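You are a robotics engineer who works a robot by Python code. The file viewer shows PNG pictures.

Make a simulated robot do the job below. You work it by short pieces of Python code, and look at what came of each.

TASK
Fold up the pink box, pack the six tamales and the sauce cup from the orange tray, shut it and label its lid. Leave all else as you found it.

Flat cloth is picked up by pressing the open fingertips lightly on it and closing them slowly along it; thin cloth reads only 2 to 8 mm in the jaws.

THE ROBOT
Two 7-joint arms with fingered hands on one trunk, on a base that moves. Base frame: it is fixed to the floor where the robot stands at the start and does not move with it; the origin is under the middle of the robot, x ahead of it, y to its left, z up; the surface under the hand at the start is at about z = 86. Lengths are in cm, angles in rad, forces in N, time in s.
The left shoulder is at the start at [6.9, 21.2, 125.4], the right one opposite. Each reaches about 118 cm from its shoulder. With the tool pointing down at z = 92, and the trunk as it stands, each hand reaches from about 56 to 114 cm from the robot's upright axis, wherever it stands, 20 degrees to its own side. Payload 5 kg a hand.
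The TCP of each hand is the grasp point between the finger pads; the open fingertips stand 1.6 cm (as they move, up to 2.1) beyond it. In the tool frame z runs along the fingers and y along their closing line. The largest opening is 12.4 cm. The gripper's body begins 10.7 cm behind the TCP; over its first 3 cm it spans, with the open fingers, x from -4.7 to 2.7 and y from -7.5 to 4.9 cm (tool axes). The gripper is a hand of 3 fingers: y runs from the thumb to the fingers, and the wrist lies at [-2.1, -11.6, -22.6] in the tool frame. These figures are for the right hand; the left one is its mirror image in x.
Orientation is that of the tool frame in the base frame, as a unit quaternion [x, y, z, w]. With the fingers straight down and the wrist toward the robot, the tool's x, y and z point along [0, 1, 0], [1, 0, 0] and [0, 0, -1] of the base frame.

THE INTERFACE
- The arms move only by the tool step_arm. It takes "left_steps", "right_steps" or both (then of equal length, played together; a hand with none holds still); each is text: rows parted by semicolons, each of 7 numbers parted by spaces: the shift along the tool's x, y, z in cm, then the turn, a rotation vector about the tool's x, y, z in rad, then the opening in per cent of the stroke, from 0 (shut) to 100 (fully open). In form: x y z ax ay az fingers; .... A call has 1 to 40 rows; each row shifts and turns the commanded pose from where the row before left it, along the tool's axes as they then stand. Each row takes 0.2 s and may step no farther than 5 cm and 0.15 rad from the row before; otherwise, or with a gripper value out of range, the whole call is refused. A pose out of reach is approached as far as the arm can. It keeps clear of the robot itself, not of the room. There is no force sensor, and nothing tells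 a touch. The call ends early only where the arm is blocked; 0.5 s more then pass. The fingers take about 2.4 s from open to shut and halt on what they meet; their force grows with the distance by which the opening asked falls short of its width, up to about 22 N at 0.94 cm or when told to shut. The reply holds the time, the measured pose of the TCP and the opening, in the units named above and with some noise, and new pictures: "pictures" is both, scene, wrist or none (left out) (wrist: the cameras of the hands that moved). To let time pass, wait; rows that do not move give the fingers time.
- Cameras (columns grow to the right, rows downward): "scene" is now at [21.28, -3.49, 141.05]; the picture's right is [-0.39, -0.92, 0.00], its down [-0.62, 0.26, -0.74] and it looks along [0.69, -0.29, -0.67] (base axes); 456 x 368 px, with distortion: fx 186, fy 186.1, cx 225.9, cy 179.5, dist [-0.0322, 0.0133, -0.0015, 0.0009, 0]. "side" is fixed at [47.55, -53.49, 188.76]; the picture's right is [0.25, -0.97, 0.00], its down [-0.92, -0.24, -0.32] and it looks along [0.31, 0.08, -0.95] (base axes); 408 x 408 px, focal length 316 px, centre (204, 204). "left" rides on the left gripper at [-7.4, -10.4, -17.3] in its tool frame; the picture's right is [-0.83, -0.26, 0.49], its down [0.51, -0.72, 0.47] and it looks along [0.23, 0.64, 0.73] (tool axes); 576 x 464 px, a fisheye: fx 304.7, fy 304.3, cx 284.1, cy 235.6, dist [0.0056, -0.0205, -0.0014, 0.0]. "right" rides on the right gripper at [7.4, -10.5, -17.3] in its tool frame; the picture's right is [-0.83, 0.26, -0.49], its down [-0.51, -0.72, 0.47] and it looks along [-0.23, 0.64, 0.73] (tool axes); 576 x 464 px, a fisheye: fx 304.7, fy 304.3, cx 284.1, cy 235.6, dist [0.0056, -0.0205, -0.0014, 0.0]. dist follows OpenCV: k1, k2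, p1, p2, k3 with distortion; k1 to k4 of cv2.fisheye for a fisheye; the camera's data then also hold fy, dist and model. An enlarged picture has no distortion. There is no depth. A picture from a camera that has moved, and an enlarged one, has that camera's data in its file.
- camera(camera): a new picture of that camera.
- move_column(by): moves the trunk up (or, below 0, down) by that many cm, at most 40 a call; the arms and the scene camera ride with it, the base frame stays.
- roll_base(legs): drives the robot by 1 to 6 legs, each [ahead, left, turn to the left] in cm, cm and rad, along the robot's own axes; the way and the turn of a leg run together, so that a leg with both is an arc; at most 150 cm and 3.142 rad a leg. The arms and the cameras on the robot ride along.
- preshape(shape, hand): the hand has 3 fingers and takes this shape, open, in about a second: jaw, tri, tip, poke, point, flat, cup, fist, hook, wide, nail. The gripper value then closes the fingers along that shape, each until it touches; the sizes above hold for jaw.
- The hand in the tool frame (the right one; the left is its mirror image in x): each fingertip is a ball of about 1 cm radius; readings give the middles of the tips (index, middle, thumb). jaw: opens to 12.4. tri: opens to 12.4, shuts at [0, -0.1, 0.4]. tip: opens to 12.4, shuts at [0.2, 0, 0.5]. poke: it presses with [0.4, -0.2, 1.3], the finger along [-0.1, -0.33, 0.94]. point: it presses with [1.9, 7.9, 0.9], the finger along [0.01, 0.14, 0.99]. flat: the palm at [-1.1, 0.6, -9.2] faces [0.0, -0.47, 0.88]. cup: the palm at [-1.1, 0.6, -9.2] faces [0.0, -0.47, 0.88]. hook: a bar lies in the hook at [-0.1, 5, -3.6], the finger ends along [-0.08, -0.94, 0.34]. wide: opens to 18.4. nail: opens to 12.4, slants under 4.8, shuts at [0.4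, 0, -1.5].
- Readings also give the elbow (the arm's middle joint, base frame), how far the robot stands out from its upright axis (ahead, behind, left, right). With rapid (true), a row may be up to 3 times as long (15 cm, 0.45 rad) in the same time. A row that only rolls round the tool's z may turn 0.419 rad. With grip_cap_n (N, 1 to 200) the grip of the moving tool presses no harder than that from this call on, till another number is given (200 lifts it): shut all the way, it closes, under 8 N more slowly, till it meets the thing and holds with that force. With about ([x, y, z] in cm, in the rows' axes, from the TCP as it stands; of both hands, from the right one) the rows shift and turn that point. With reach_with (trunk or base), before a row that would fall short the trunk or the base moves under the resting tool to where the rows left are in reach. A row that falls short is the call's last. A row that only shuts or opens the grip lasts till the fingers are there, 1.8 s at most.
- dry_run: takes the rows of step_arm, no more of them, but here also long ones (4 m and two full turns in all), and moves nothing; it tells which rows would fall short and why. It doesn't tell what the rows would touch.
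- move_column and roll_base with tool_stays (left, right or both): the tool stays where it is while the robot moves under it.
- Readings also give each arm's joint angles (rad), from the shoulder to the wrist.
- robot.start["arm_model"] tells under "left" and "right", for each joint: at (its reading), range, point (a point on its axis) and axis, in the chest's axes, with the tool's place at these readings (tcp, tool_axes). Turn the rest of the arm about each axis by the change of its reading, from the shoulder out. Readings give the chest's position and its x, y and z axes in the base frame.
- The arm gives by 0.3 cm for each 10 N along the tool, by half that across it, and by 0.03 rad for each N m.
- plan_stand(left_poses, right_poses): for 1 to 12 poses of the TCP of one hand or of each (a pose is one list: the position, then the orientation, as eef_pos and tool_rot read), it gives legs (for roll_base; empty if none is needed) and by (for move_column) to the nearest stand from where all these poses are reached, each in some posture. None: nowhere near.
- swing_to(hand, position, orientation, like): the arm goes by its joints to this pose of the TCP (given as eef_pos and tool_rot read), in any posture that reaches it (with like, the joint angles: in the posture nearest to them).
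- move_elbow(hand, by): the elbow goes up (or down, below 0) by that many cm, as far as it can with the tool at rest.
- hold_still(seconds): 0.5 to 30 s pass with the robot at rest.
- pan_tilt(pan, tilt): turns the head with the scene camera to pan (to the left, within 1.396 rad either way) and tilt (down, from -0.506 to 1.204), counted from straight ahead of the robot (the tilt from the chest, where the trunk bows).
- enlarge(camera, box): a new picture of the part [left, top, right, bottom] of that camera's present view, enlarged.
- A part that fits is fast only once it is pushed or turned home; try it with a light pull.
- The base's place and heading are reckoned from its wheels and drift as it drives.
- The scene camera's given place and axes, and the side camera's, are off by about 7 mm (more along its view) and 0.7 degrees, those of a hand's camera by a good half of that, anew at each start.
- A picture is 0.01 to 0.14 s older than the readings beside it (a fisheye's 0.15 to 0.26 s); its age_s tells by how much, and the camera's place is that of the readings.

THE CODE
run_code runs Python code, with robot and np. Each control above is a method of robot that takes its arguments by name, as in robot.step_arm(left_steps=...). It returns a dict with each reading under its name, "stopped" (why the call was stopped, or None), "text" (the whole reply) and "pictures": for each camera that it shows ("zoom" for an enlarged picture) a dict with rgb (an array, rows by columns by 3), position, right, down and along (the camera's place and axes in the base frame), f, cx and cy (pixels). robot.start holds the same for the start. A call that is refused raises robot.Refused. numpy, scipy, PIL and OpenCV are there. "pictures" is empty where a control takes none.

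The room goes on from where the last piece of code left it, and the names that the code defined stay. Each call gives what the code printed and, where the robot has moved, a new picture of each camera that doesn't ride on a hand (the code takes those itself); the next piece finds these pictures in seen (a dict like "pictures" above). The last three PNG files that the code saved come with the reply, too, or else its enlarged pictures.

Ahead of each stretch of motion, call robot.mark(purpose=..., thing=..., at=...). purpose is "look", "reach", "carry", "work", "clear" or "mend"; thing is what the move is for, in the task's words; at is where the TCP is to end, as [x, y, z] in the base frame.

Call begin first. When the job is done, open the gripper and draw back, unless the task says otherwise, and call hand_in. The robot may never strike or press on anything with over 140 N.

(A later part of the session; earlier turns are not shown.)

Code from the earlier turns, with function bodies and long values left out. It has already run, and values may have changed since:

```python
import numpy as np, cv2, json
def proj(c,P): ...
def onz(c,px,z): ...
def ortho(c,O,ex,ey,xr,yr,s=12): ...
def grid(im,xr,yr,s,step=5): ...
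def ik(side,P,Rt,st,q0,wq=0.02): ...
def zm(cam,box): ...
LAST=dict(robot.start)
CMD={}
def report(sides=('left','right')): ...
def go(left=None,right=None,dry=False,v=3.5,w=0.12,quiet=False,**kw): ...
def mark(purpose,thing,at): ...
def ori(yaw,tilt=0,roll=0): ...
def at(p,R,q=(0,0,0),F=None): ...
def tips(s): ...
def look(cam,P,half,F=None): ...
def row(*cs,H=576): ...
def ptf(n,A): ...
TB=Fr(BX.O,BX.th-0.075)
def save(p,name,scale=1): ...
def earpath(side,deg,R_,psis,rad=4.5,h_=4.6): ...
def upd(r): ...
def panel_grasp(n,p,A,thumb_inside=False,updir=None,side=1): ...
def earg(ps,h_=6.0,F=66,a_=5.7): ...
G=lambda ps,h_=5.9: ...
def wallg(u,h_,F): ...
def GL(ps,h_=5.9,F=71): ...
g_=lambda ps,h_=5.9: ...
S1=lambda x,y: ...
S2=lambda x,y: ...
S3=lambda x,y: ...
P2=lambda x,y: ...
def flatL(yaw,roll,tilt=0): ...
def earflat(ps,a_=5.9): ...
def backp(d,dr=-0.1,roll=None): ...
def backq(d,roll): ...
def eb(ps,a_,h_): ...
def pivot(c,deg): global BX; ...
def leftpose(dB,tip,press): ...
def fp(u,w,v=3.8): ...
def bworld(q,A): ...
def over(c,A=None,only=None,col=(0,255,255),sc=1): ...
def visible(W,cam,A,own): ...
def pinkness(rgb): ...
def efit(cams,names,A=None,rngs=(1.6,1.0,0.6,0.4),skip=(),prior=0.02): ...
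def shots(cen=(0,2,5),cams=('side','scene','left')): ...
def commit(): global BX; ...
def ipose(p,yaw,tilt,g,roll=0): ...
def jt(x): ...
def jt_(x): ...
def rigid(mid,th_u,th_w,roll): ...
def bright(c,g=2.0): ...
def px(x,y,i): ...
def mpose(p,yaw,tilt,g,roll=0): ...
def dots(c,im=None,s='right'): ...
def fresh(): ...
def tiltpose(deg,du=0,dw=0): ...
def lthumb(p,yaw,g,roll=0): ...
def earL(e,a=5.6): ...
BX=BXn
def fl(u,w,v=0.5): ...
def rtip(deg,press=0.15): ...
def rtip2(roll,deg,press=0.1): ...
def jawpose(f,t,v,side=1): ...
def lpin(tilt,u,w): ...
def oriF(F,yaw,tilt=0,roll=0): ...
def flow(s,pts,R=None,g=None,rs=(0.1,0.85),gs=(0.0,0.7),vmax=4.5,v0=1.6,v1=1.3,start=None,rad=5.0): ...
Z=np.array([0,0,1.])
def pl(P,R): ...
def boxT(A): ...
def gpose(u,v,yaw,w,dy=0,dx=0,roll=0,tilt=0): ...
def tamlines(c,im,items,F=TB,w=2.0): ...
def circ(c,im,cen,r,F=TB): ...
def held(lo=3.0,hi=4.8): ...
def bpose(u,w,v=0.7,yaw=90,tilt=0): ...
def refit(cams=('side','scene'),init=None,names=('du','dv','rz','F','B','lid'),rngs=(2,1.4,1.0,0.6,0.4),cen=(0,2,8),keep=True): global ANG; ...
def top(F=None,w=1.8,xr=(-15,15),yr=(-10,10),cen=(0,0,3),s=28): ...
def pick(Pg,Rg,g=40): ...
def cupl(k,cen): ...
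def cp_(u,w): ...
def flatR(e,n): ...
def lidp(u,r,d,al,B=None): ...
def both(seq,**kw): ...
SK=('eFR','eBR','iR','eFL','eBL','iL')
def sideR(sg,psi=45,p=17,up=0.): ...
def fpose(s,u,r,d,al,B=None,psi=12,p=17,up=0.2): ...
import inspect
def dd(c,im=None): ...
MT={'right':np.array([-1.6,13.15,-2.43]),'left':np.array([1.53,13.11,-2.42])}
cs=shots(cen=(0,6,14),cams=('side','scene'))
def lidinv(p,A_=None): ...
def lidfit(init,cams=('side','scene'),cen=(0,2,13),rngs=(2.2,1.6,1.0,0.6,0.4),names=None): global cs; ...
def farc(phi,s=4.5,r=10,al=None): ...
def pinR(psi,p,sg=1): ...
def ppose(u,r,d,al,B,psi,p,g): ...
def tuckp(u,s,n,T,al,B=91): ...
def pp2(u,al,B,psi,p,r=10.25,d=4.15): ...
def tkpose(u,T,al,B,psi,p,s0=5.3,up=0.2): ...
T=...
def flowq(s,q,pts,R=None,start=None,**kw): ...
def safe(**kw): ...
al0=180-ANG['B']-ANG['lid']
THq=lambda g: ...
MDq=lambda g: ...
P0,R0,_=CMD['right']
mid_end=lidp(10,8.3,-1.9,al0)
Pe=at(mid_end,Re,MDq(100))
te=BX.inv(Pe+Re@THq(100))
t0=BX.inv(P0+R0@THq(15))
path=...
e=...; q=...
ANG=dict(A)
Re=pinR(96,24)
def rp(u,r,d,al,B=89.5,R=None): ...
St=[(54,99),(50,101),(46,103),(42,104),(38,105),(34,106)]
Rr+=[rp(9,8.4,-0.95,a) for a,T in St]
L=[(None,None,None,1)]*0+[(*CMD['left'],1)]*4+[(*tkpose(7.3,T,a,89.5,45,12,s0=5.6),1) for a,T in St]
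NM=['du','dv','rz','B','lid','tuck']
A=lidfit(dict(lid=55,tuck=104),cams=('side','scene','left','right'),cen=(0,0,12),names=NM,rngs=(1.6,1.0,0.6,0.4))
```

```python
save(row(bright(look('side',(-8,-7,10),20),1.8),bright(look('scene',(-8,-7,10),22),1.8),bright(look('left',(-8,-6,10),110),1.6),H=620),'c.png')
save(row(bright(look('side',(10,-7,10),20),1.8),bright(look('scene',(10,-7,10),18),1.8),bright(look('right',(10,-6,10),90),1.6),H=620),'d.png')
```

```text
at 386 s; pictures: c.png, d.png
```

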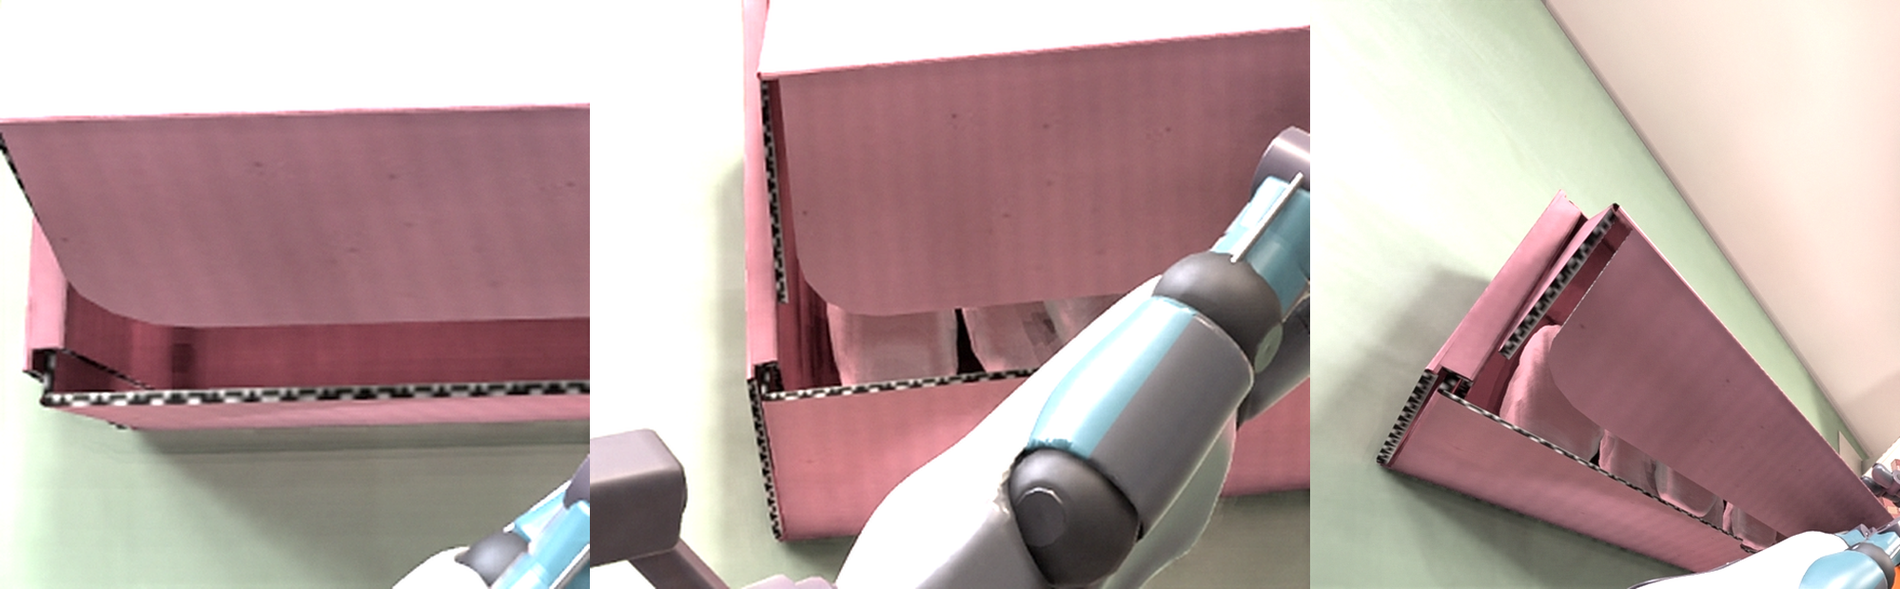

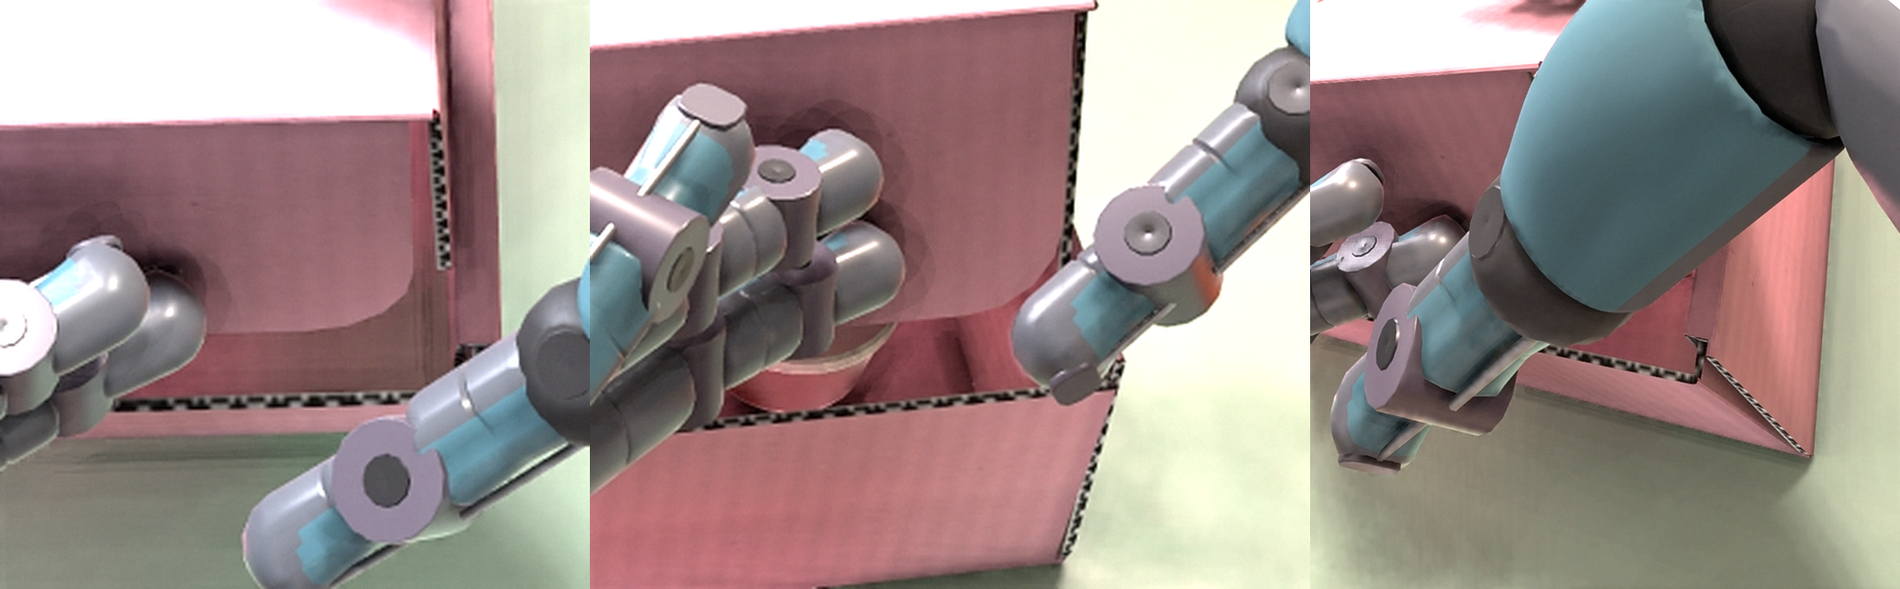

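```python
Rl=sideR(-1,45,12,0.2)
def lt(p): return at(np.array(p,float),Rl,MT['left']),Rl,100,1
L=[lt((7.3,-7.9,11.3)),lt((7.3,-8.05,10.45)),lt((7.3,-8.3,10.15)),lt((7.2,-8.7,10.15)),lt((6.6,-9.6,10.4)),lt((5.6,-10.7,10.9)),lt((4.6,-11.4,11.4))]
Rr=[rp(9,r_,-0.95,a) for a,r_ in ((30,8.4),(26,8.45),(22,8.6),(18.5,8.9),(15,9.4),(11.5,10),(8,10.6))]
mark('work','lid of the pink box',Rr[-1][0])
safe(left=L,right=Rr)
A=lidfit(dict(B=88,lid=83,tuck=97,dv=-0.25),cams=('side','scene','left','right'),cen=(0,0,8),names=['du','dv','rz','B','lid','F'],rngs=(1.2,0.8,0.6,0.4))
for s in ('left','right'): print(s,[lidinv(BX.inv(p),A).round(2) for p in tips(s)])
save(row(bright(look('side',(0,0,8),60),1.3),bright(look('scene',(0,-2,8),50),1.5),H=800),'c.png')
```

```text
7 rows: every row is in reach
left fingertips at the last pose, as now bent (base frame): [[57.3, -41.8, 101.0], [57.6, -42.6, 97.7], [53.5, -38.8, 105.5]]
right fingertips at the last pose, as now bent (base frame): [[67.3, -43.4, 99.2], [67.7, -44.1, 96.9], [54.3, -49.4, 98.5]]
left tcp [  3.48 -23.67  16.76] err [0.1  0.04 0.17] rot [-0.005, 0.002, 0.003] w 0.01 elbow [-60.31 -50.44  13.54] q [ 0.41  0.72 -0.93  2.2   0.99 -0.26  1.44]
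right tcp [ 9.54 -9.3  12.63] err [-0.02 -0.03  0.17] rot [0.012, 0.006, -0.003] w 12.03 elbow [ 56.23 -48.25  42.15] q [ 1.33  1.26 -1.78  1.94  0.33  0.27  2.07]
{'du': -0.27, 'dv': -0.63, 'rz': -0.99, 'B': 92.6, 'lid': 86.3, 'F': 83.1} n 89 med 0.12
alpha 1.1
left [array([ 4.08, 18.67, -6.05]), array([ 4.98, 18.67, -2.8 ]), array([  0.1 ,  21.62, -10.54])]
right [array([ 8.51,  9.59, -4.85]), array([ 9.22,  9.64, -2.58]), array([10.29, 23.75, -3.6 ])]
at 388 s; pictures: scene, side, a.png, b.png, c.png
```

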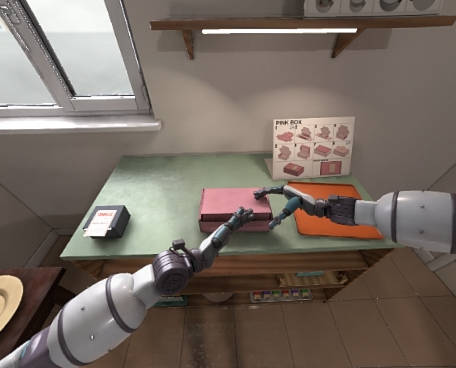

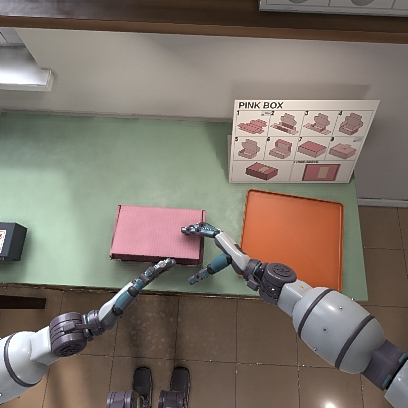

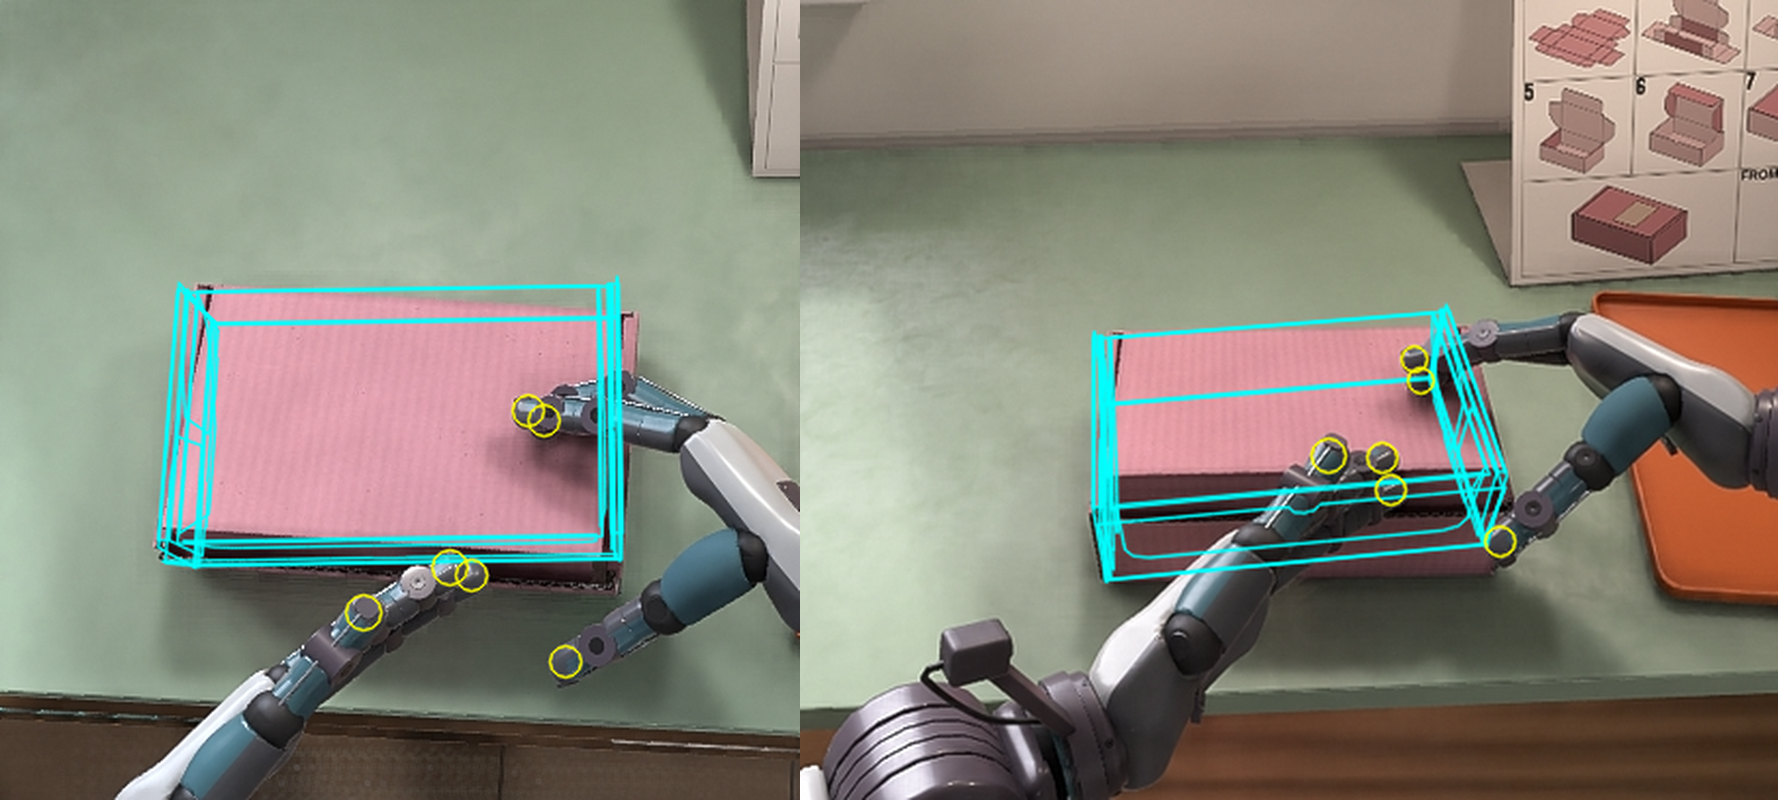

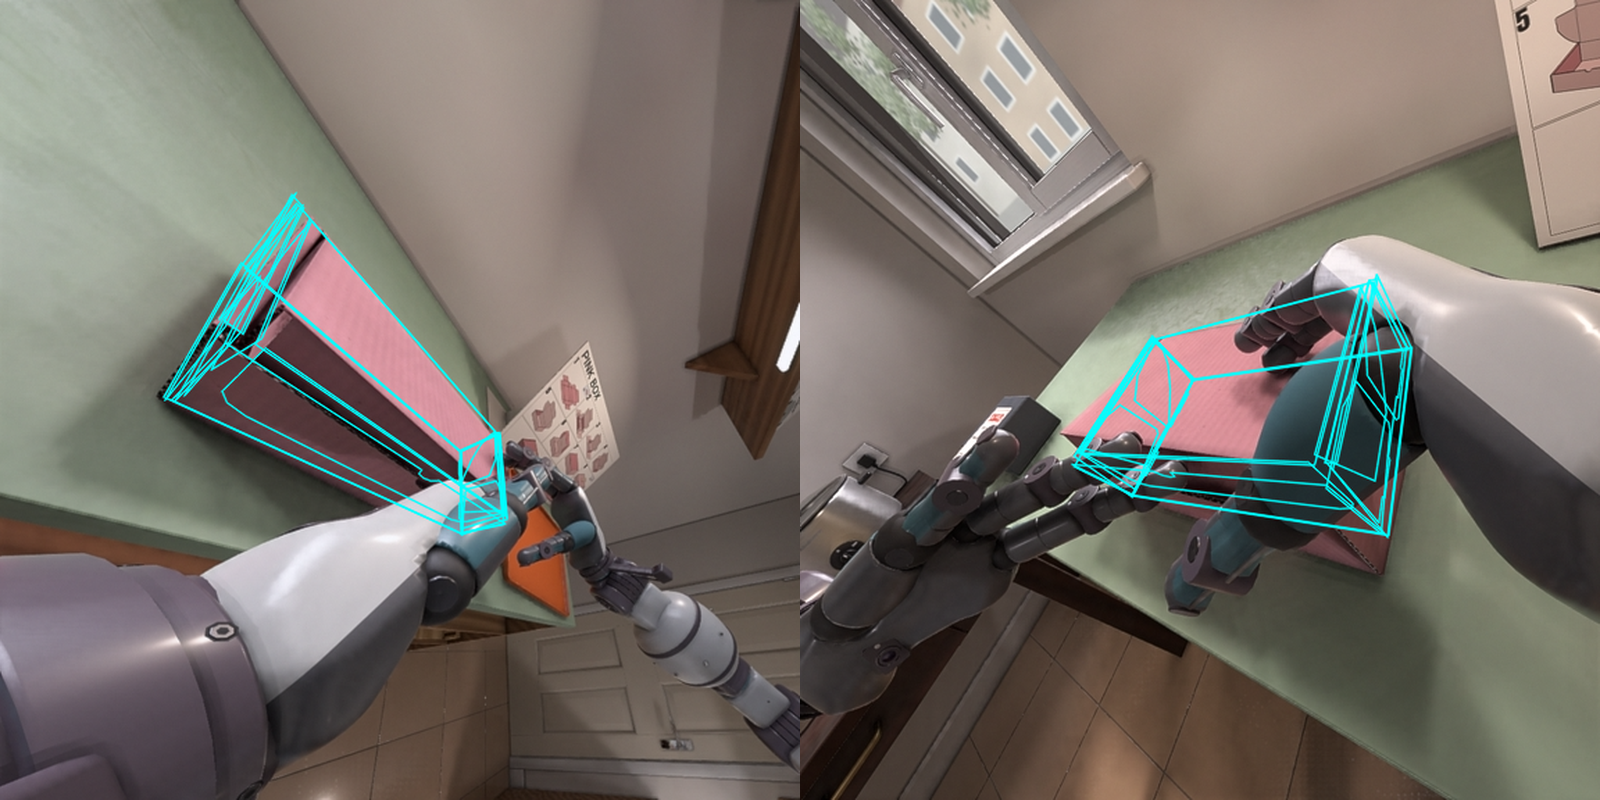

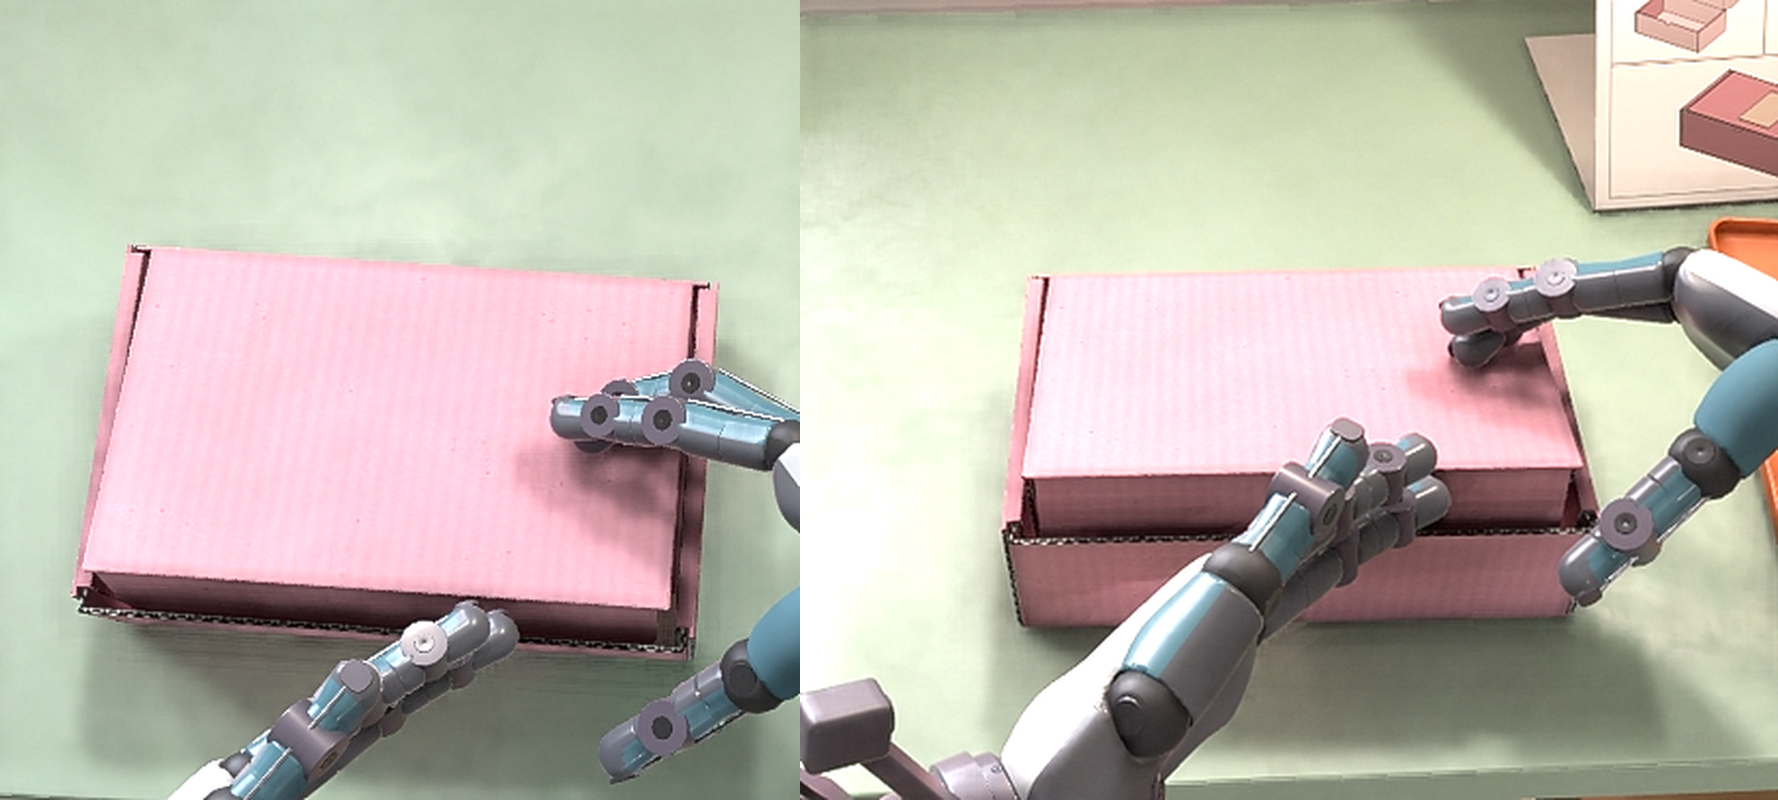

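```python
A=lidfit(dict(B=87,lid=83,tuck=95,dv=-1.3,du=0.3,rz=-5.5,F=86),cams=('side','scene','left','right'),cen=(0,-1,8),names=['du','dv','rz','B','lid','F'],rngs=(1.0,0.8,0.6,0.4))
ANG=dict(A);commit()
for s in ('left','right'): print(s,[lidinv(BX.inv(p)).round(2) for p in tips(s)],[BX.inv(p).round(2) for p in tips(s)])
print(TB.inv(BX.O),BX.th,BX.inv(CMD['right'][0]+CMD['right'][1]@MDq(100)))
```

```text
{'du': 0.31, 'dv': -1.93, 'rz': -5.65, 'B': 90.9, 'lid': 84.6, 'F': 86.8} n 98 med 0.07
alpha 4.5
left [array([ 4.41, 17.56, -5.04]), array([ 5.32, 17.28, -1.8 ]), array([ 0.73, 21.14, -9.32])] [array([ 4.41, -9.03, 14.78]), array([ 5.32, -9.01, 11.53]), array([  0.73, -12.28,  19.32])]
right [array([ 7.93,  8.03, -4.41]), array([ 8.65,  7.88, -2.14]), array([11.1 , 21.85, -2.34])] [array([ 7.93,  0.42, 13.4 ]), array([ 8.65,  0.39, 11.13]), array([ 11.1 , -13.53,  12.42])]
[12.8 -5.8  0. ] 0.19610506962518134 [ 8.67  0.69 10.8 ]
at 388 s; pictures: a.png, b.png
```

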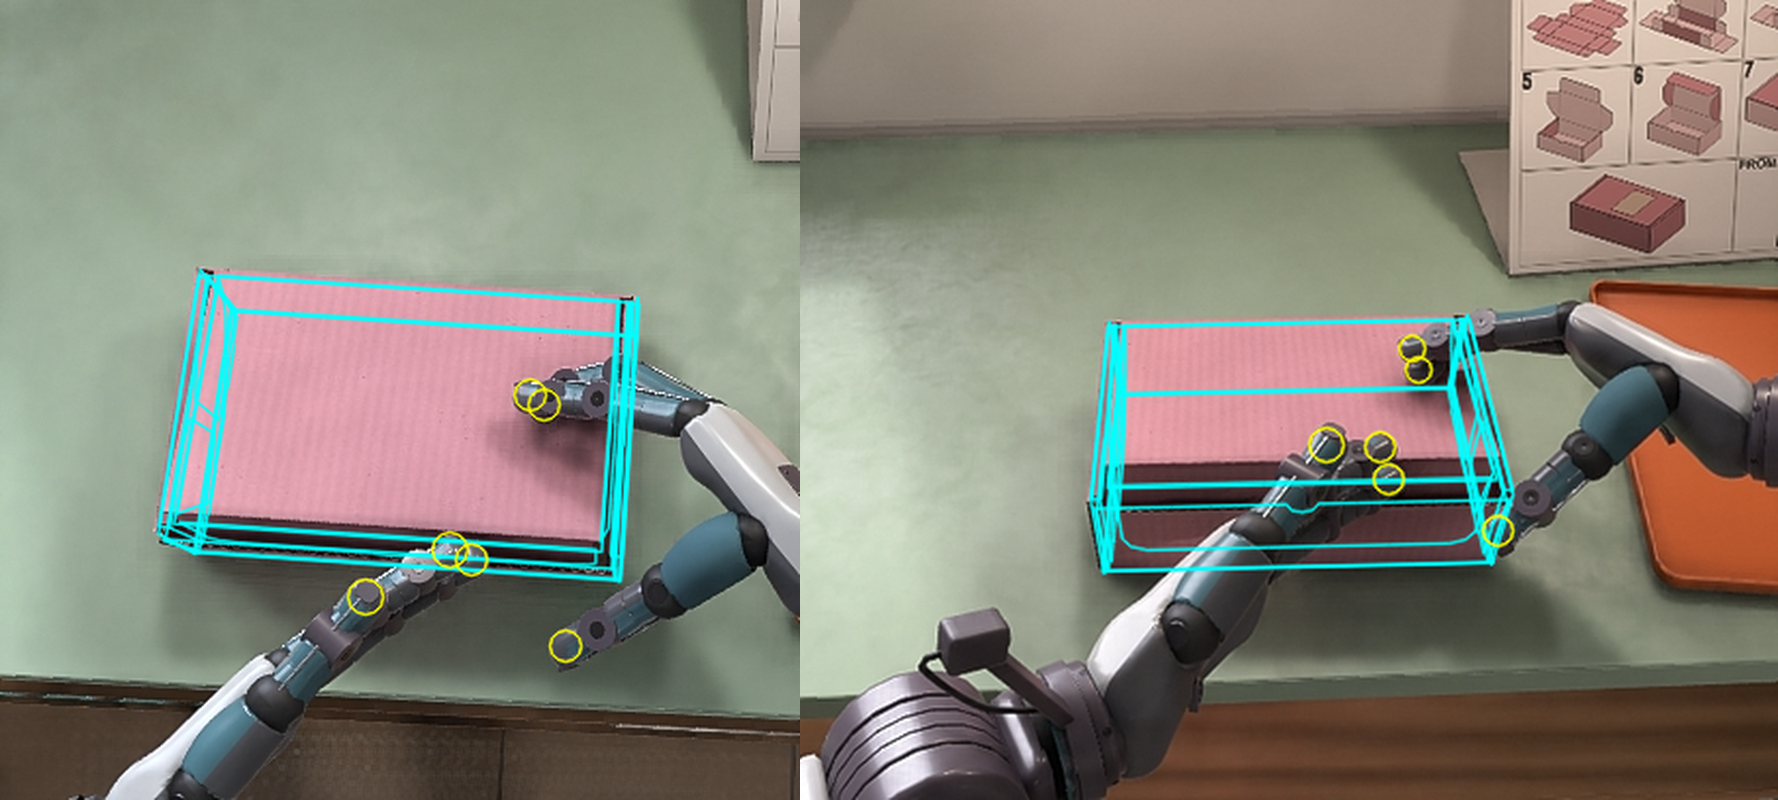

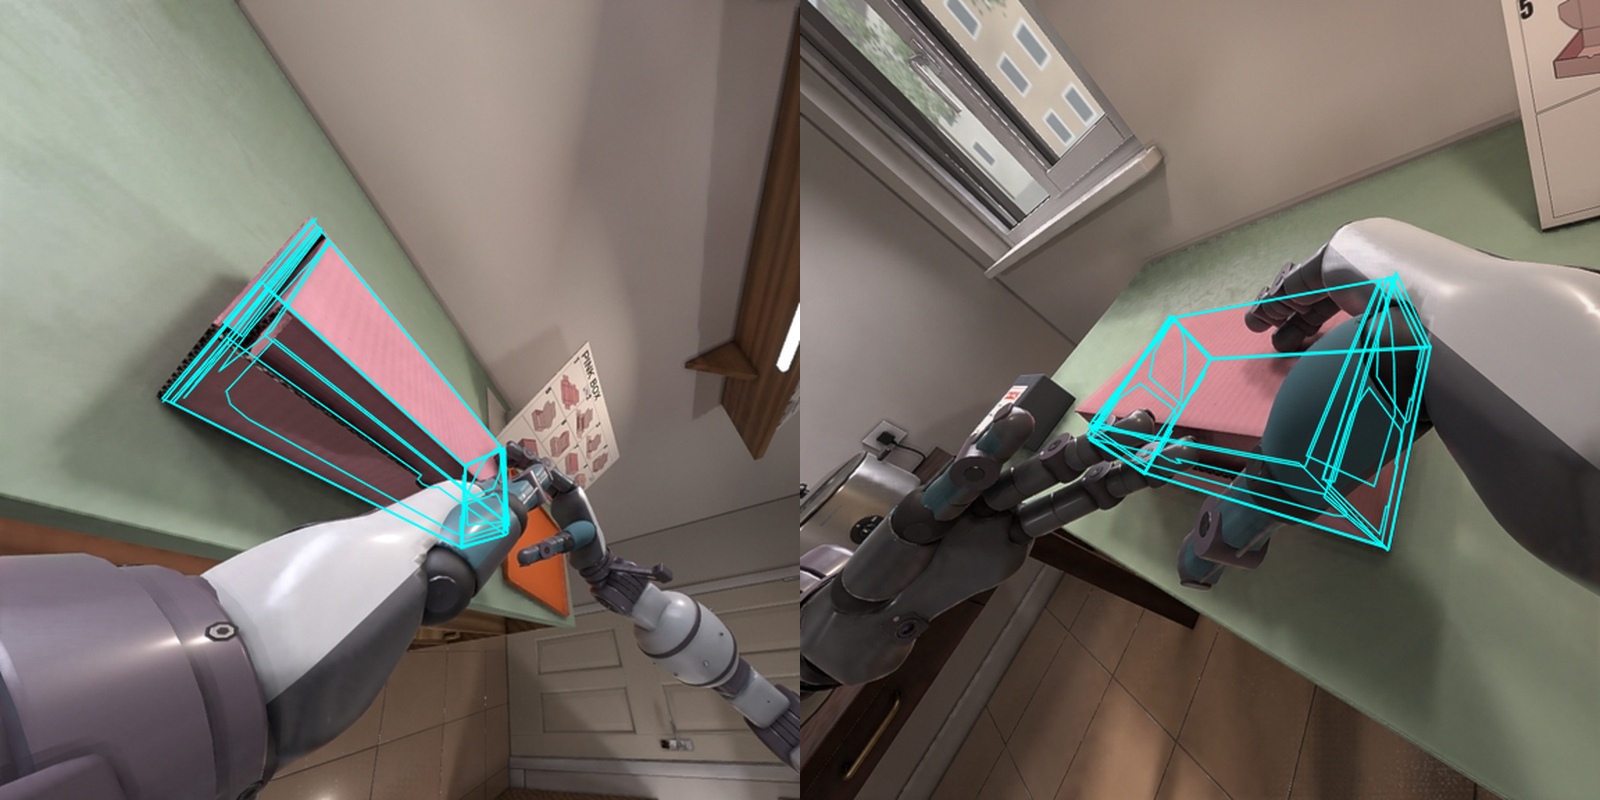

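```python
Re=CMD['right'][1]
def rb(p,R=None): R=Re if R is None else R;return at(np.array(p,float),R,MDq(100)),R,100,1
Rr=[rb((8.67,0.6,10.3)),rb((8.67,0.5,9.8)),rb((8.67,0.45,9.4)),rb((8.67,0.45,9.15))]
mark('work','lid of the pink box',Rr[-1][0])
go(right=Rr)
print([BX.inv(p).round(2) for p in tips('right')])
save(row(bright(look('side',(0,0,8),60),1.2),bright(look('scene',(0,-2,8),50),1.4),H=800),'c.png')
save(row(bright(look('left',(-8,-6,8),110),1.5),bright(look('scene',(-10,-8,8),18),1.6),H=800),'d.png')
```

```text
right tcp [ 9.91 -6.8  10.93] err [-0.02 -0.16  0.12] rot [0.007, 0.004, 0.002] w 12.16 elbow [ 59.96 -40.63  41.09] q [ 1.28  1.25 -1.75  1.92  0.35  0.28  2.04]
[array([ 7.89,  0.03, 11.67]), array([8.66, 0.16, 9.38]), array([ 11.13, -13.9 ,  10.75])]
at 390 s; pictures: scene, side, c.png, d.png
```

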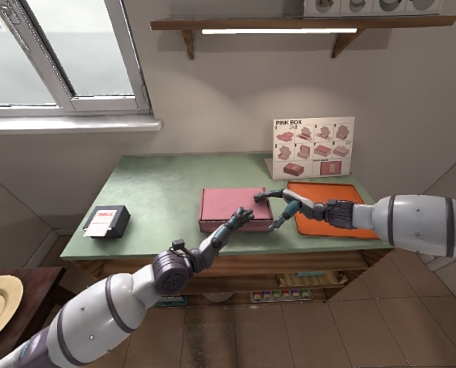

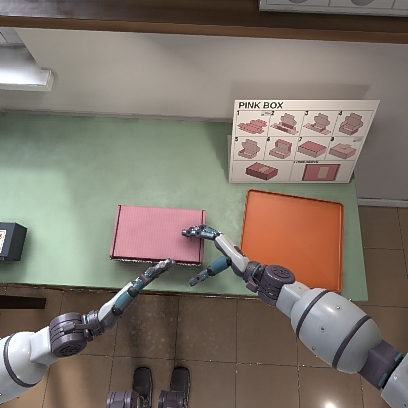

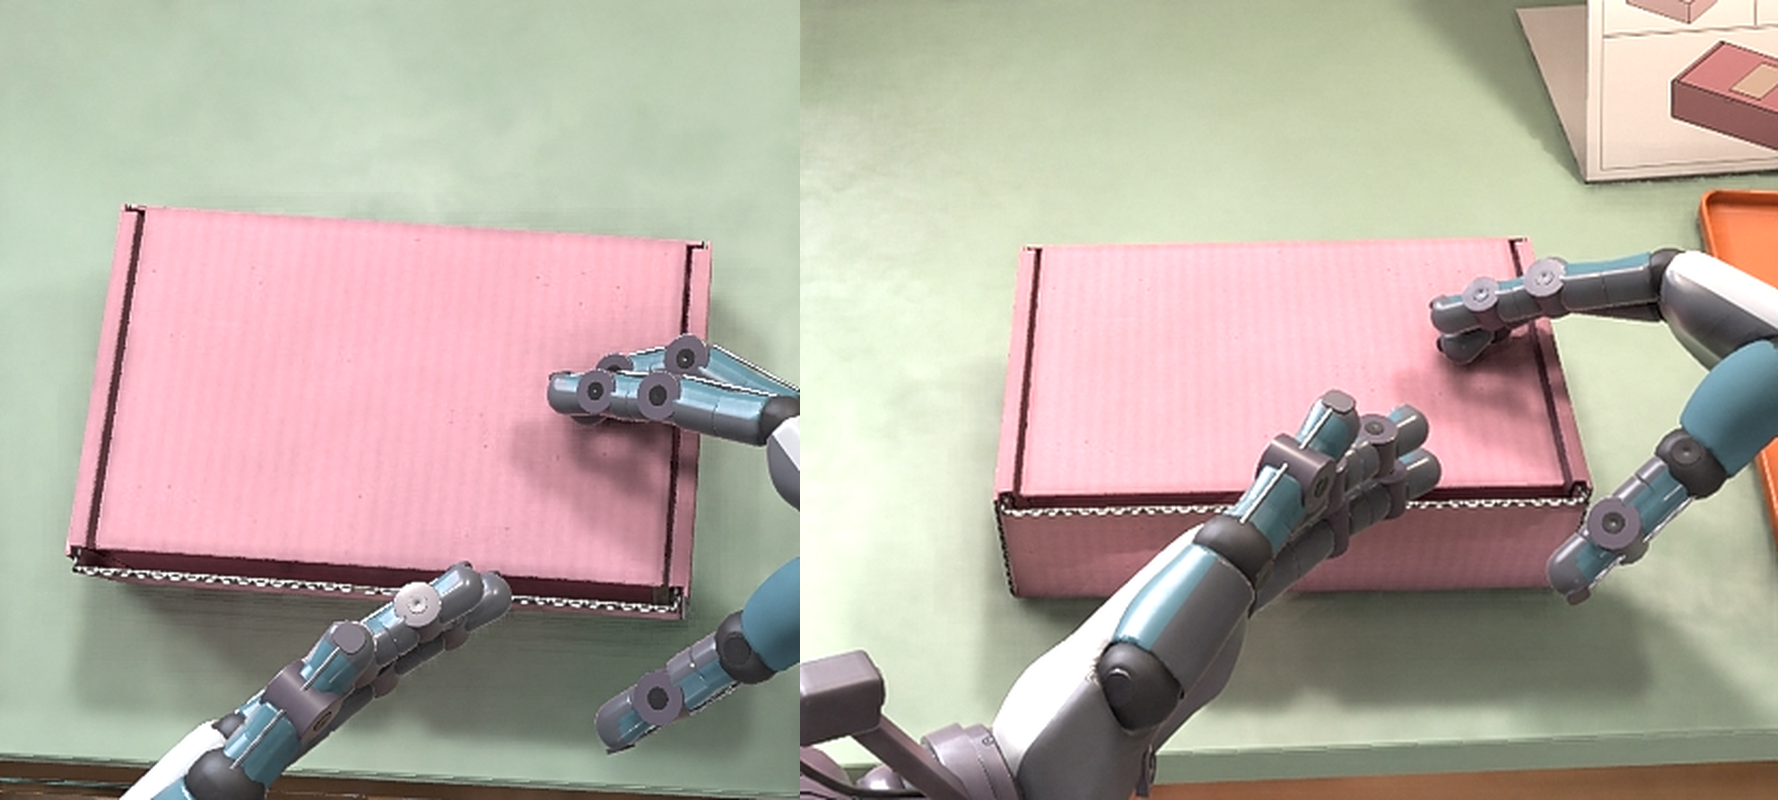

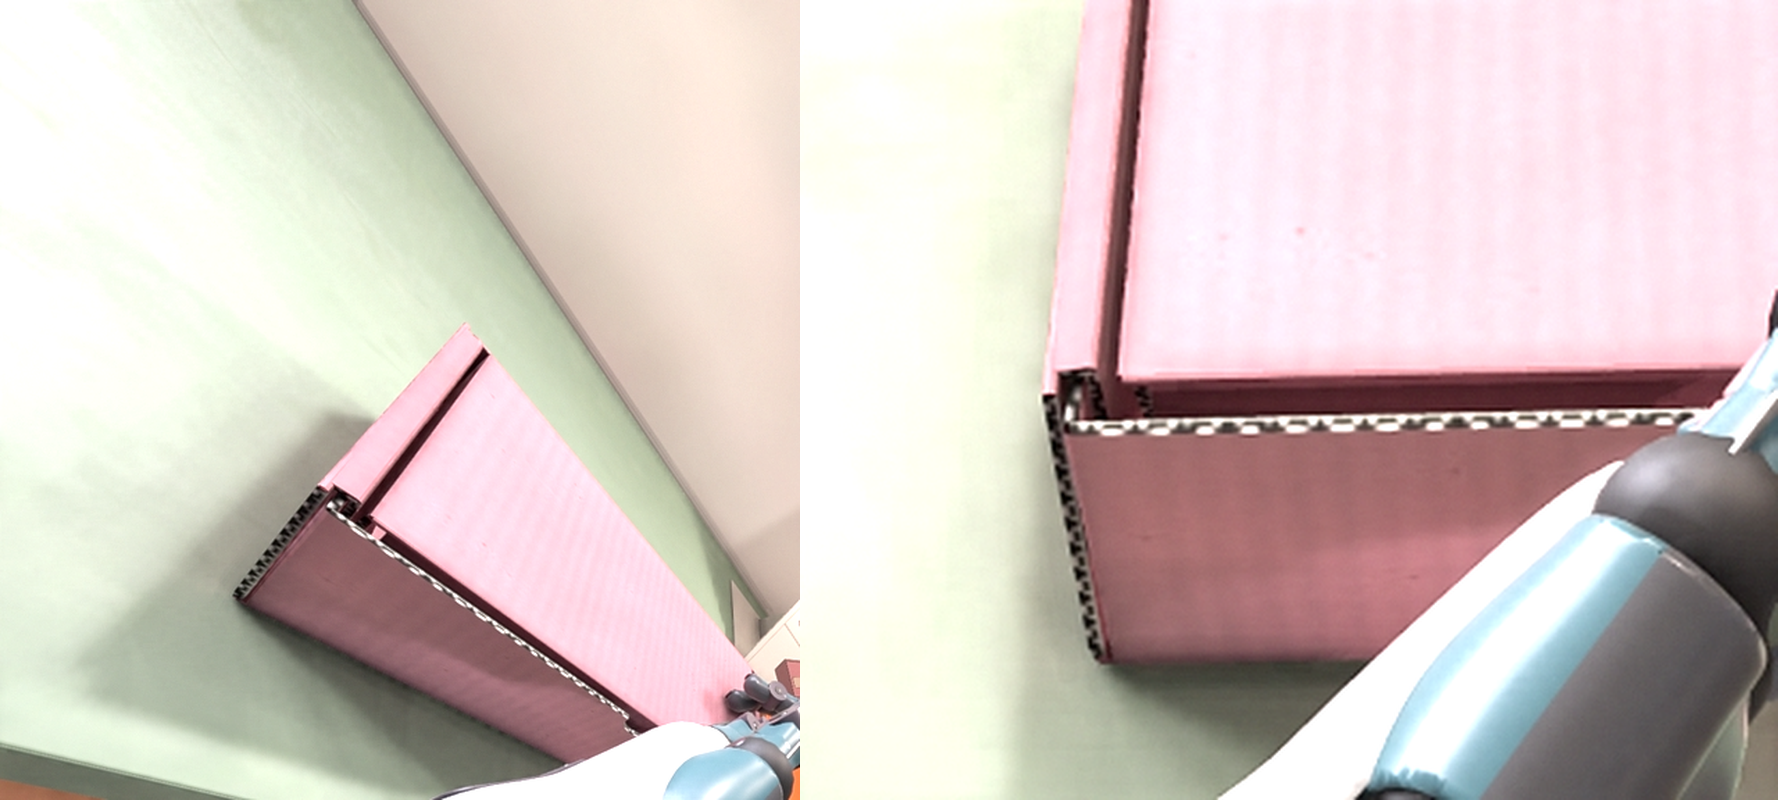

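```python
c1=look('scene',(-38,-9,7.4),30,TB);c2=look('side',(-35,-9,7.4),30,TB);c3=look('right',(-38,-9,7.4),45,TB)
save(row(c1,c2,c3,H=630),'a.png')
c4=zm('side',[290,152,352,190]);c5=zm('scene',[310,152,352,182]);c6=zm('side',[320,128,372,162])
save(row(c4,c5,H=560),'b.png');save(c6,'c.png')
print(c1['rgb'].shape,c2['rgb'].shape,c3['rgb'].shape,c4['rgb'].shape,c5['rgb'].shape)
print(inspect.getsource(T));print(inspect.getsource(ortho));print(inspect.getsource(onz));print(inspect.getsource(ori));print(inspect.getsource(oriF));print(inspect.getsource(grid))
```

```text
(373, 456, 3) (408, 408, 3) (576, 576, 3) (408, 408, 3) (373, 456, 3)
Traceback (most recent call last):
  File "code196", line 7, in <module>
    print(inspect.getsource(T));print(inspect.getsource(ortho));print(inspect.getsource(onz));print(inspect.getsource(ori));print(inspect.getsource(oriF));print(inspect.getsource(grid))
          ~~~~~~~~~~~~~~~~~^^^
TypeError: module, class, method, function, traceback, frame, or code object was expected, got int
at 390 s; pictures: a.png, b.png, c.png
```

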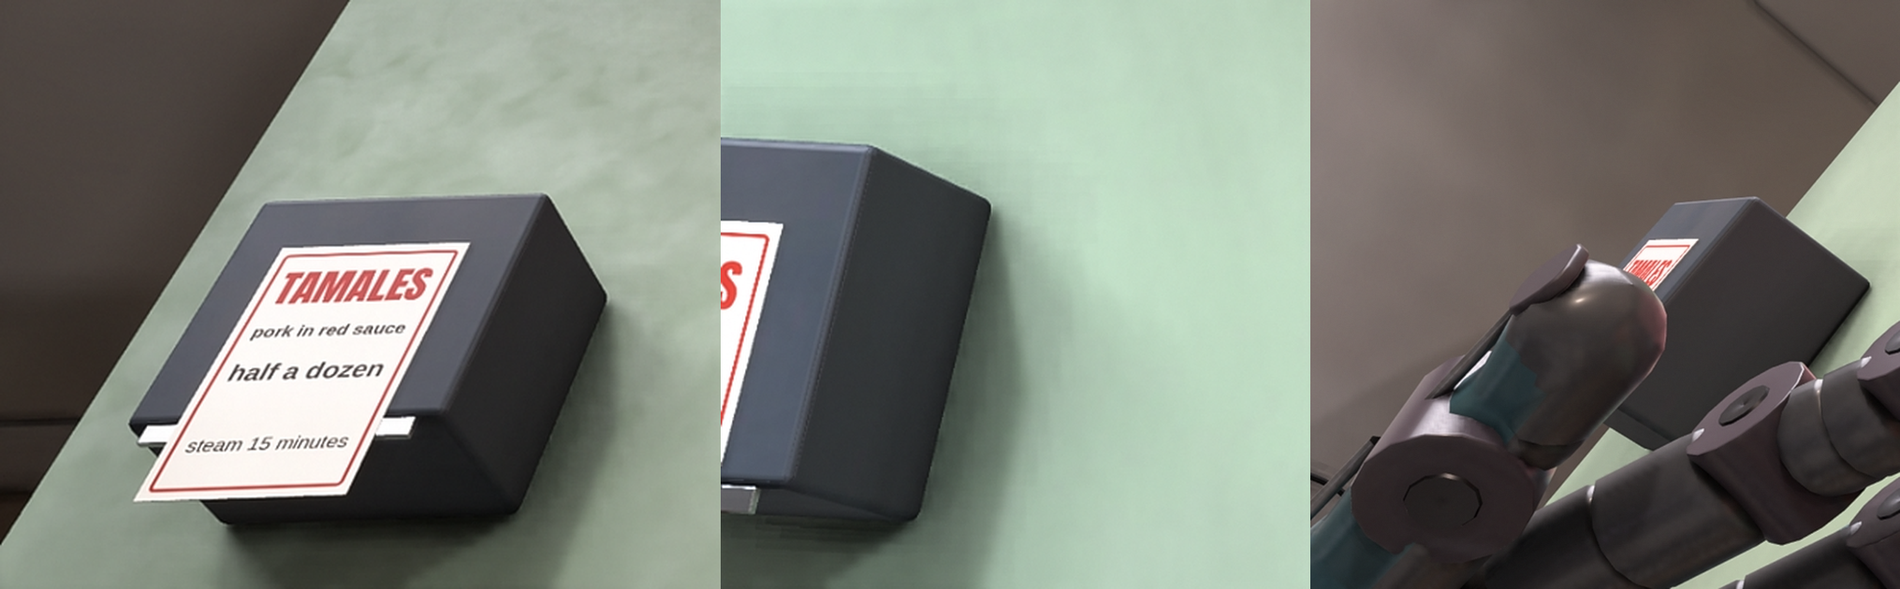

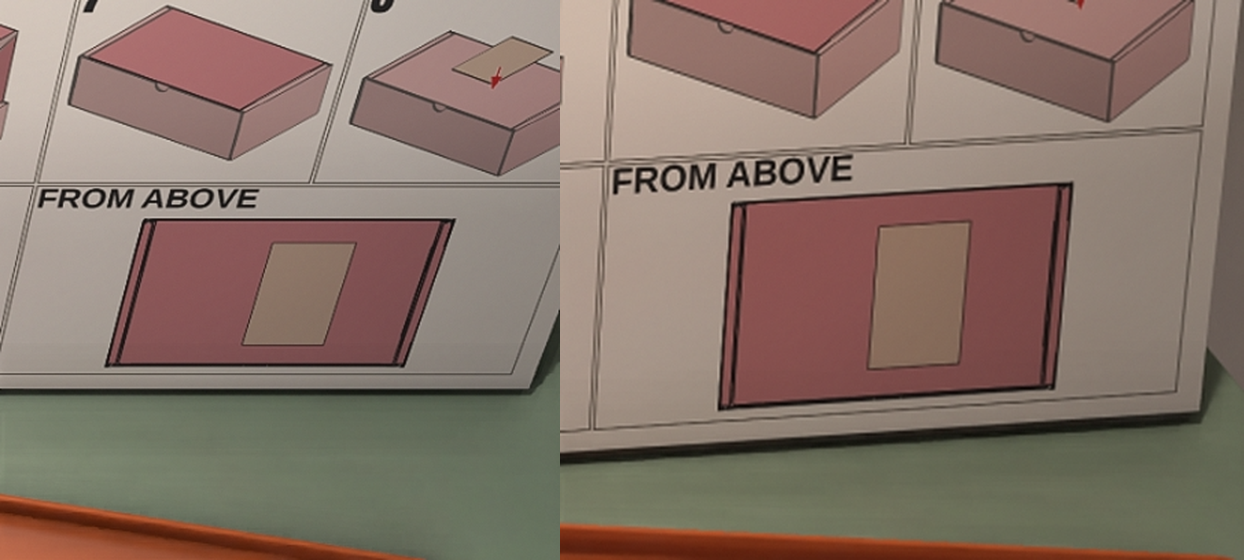

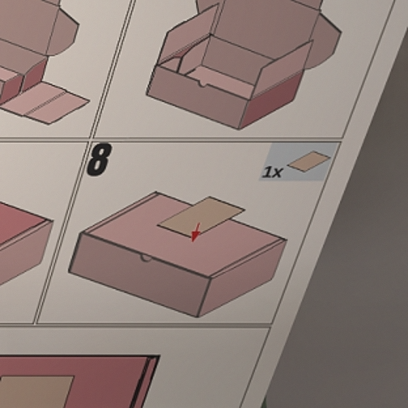

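```python
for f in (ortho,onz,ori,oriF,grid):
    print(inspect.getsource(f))
def ray(c,px):
    p=onz(c,px,0.);p=np.array(p).reshape(-1)[:3];d=p-c['position'];return d/np.linalg.norm(d)
def tri(*obs):
    M=np.zeros((3,3));b=np.zeros(3)
    for c,px in obs:
        d=(px[0]-c['cx'])/c['f']*np.array(c['right'])+(px[1]-c['cy'])/c['f']*np.array(c['down'])+np.array(c['along']);d/=np.linalg.norm(d)
        Q=np.eye(3)-np.outer(d,d);M+=Q;b+=Q@c['position']
    P=np.linalg.solve(M,b);return P,[np.round(proj(c,P)[0]-px,1) for c,px in obs]
k1,k2,k3=589.6/373,589.6/408,589.6/576
for nm,o in dict(labTR=[(c1,np.array([470,242])/k1),(c2,np.array([62,223])/k2),(c3,np.array([388,239])/k3)],
                 dispTR=[(c1,np.array([545,195])/k1),(c2,np.array([151,147])/k2),(c3,np.array([445,198])/k3)],
                 dispFR=[(c1,np.array([445,411])/k1),(c2,np.array([75,480])/k2)],
                 barR=[(c1,np.array([410,431])/k1),(c2,np.array([31,513])/k2)],
                 baseBR=[(c1,np.array([608,298])/k1),(c2,np.array([271,204])/k2),(c3,np.array([560,285])/k3)]).items():
    P,res=tri(*o);print(nm,TB.inv(P).round(2),res)
for w in (7.2,7.5):
    print(w,[TB.inv(np.array(onz(c1,np.array(p)/k1,Z+w)).reshape(-1)).round(2) for p in ((282,248),(470,242),(346,494),(134,501),(410,431),(138,441),(445,411),(130,421),(266,203),(545,195))])
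H,_=cv2.findHomography(np.float32([(144,219),(455,219),(404,367),(106,367)]),np.float32([(-13.8,8.3),(13.8,8.3),(13.8,-8.3),(-13.8,-8.3)]))
print(cv2.perspectiveTransform(np.float32([[(273,243),(356,243),(324,345),(242,345)]]),H).round(2))
```

```text
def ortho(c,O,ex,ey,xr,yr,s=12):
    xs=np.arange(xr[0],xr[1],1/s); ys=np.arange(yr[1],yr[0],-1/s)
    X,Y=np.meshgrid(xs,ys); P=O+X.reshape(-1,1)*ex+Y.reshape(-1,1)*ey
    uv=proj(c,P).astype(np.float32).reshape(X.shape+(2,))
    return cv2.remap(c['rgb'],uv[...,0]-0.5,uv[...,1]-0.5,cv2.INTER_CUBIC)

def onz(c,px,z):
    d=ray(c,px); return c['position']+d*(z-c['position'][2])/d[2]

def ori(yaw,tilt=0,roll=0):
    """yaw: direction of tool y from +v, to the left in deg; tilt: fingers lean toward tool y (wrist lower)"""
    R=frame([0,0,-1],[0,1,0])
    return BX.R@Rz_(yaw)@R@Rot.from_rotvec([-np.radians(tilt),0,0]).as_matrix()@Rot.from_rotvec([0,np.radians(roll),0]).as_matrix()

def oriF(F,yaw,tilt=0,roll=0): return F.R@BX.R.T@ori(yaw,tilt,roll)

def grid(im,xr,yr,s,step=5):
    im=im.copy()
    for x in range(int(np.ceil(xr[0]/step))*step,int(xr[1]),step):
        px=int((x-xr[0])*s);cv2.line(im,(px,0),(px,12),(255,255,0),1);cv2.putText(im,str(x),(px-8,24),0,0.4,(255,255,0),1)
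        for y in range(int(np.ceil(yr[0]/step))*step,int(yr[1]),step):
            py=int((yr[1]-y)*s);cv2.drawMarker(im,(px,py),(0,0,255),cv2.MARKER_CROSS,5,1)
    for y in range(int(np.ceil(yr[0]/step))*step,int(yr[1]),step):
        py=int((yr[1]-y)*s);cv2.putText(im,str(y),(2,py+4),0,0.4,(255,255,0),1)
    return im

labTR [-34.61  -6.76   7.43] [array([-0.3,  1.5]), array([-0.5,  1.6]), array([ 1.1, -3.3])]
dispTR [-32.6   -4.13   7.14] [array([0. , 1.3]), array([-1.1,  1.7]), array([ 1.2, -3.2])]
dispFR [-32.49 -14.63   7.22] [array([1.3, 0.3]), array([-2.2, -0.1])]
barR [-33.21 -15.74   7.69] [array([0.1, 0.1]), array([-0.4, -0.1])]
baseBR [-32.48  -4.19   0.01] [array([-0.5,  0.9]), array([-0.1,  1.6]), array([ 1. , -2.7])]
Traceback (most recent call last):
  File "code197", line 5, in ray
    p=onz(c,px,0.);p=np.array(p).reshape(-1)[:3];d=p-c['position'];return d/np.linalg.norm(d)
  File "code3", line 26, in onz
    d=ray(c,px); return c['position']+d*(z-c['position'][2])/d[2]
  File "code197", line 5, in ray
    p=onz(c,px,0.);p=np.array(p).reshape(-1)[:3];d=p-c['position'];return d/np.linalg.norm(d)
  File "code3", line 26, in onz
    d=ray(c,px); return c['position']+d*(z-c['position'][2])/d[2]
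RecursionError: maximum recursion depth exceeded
at 390 s; pictures: none, as the robot has not moved
```

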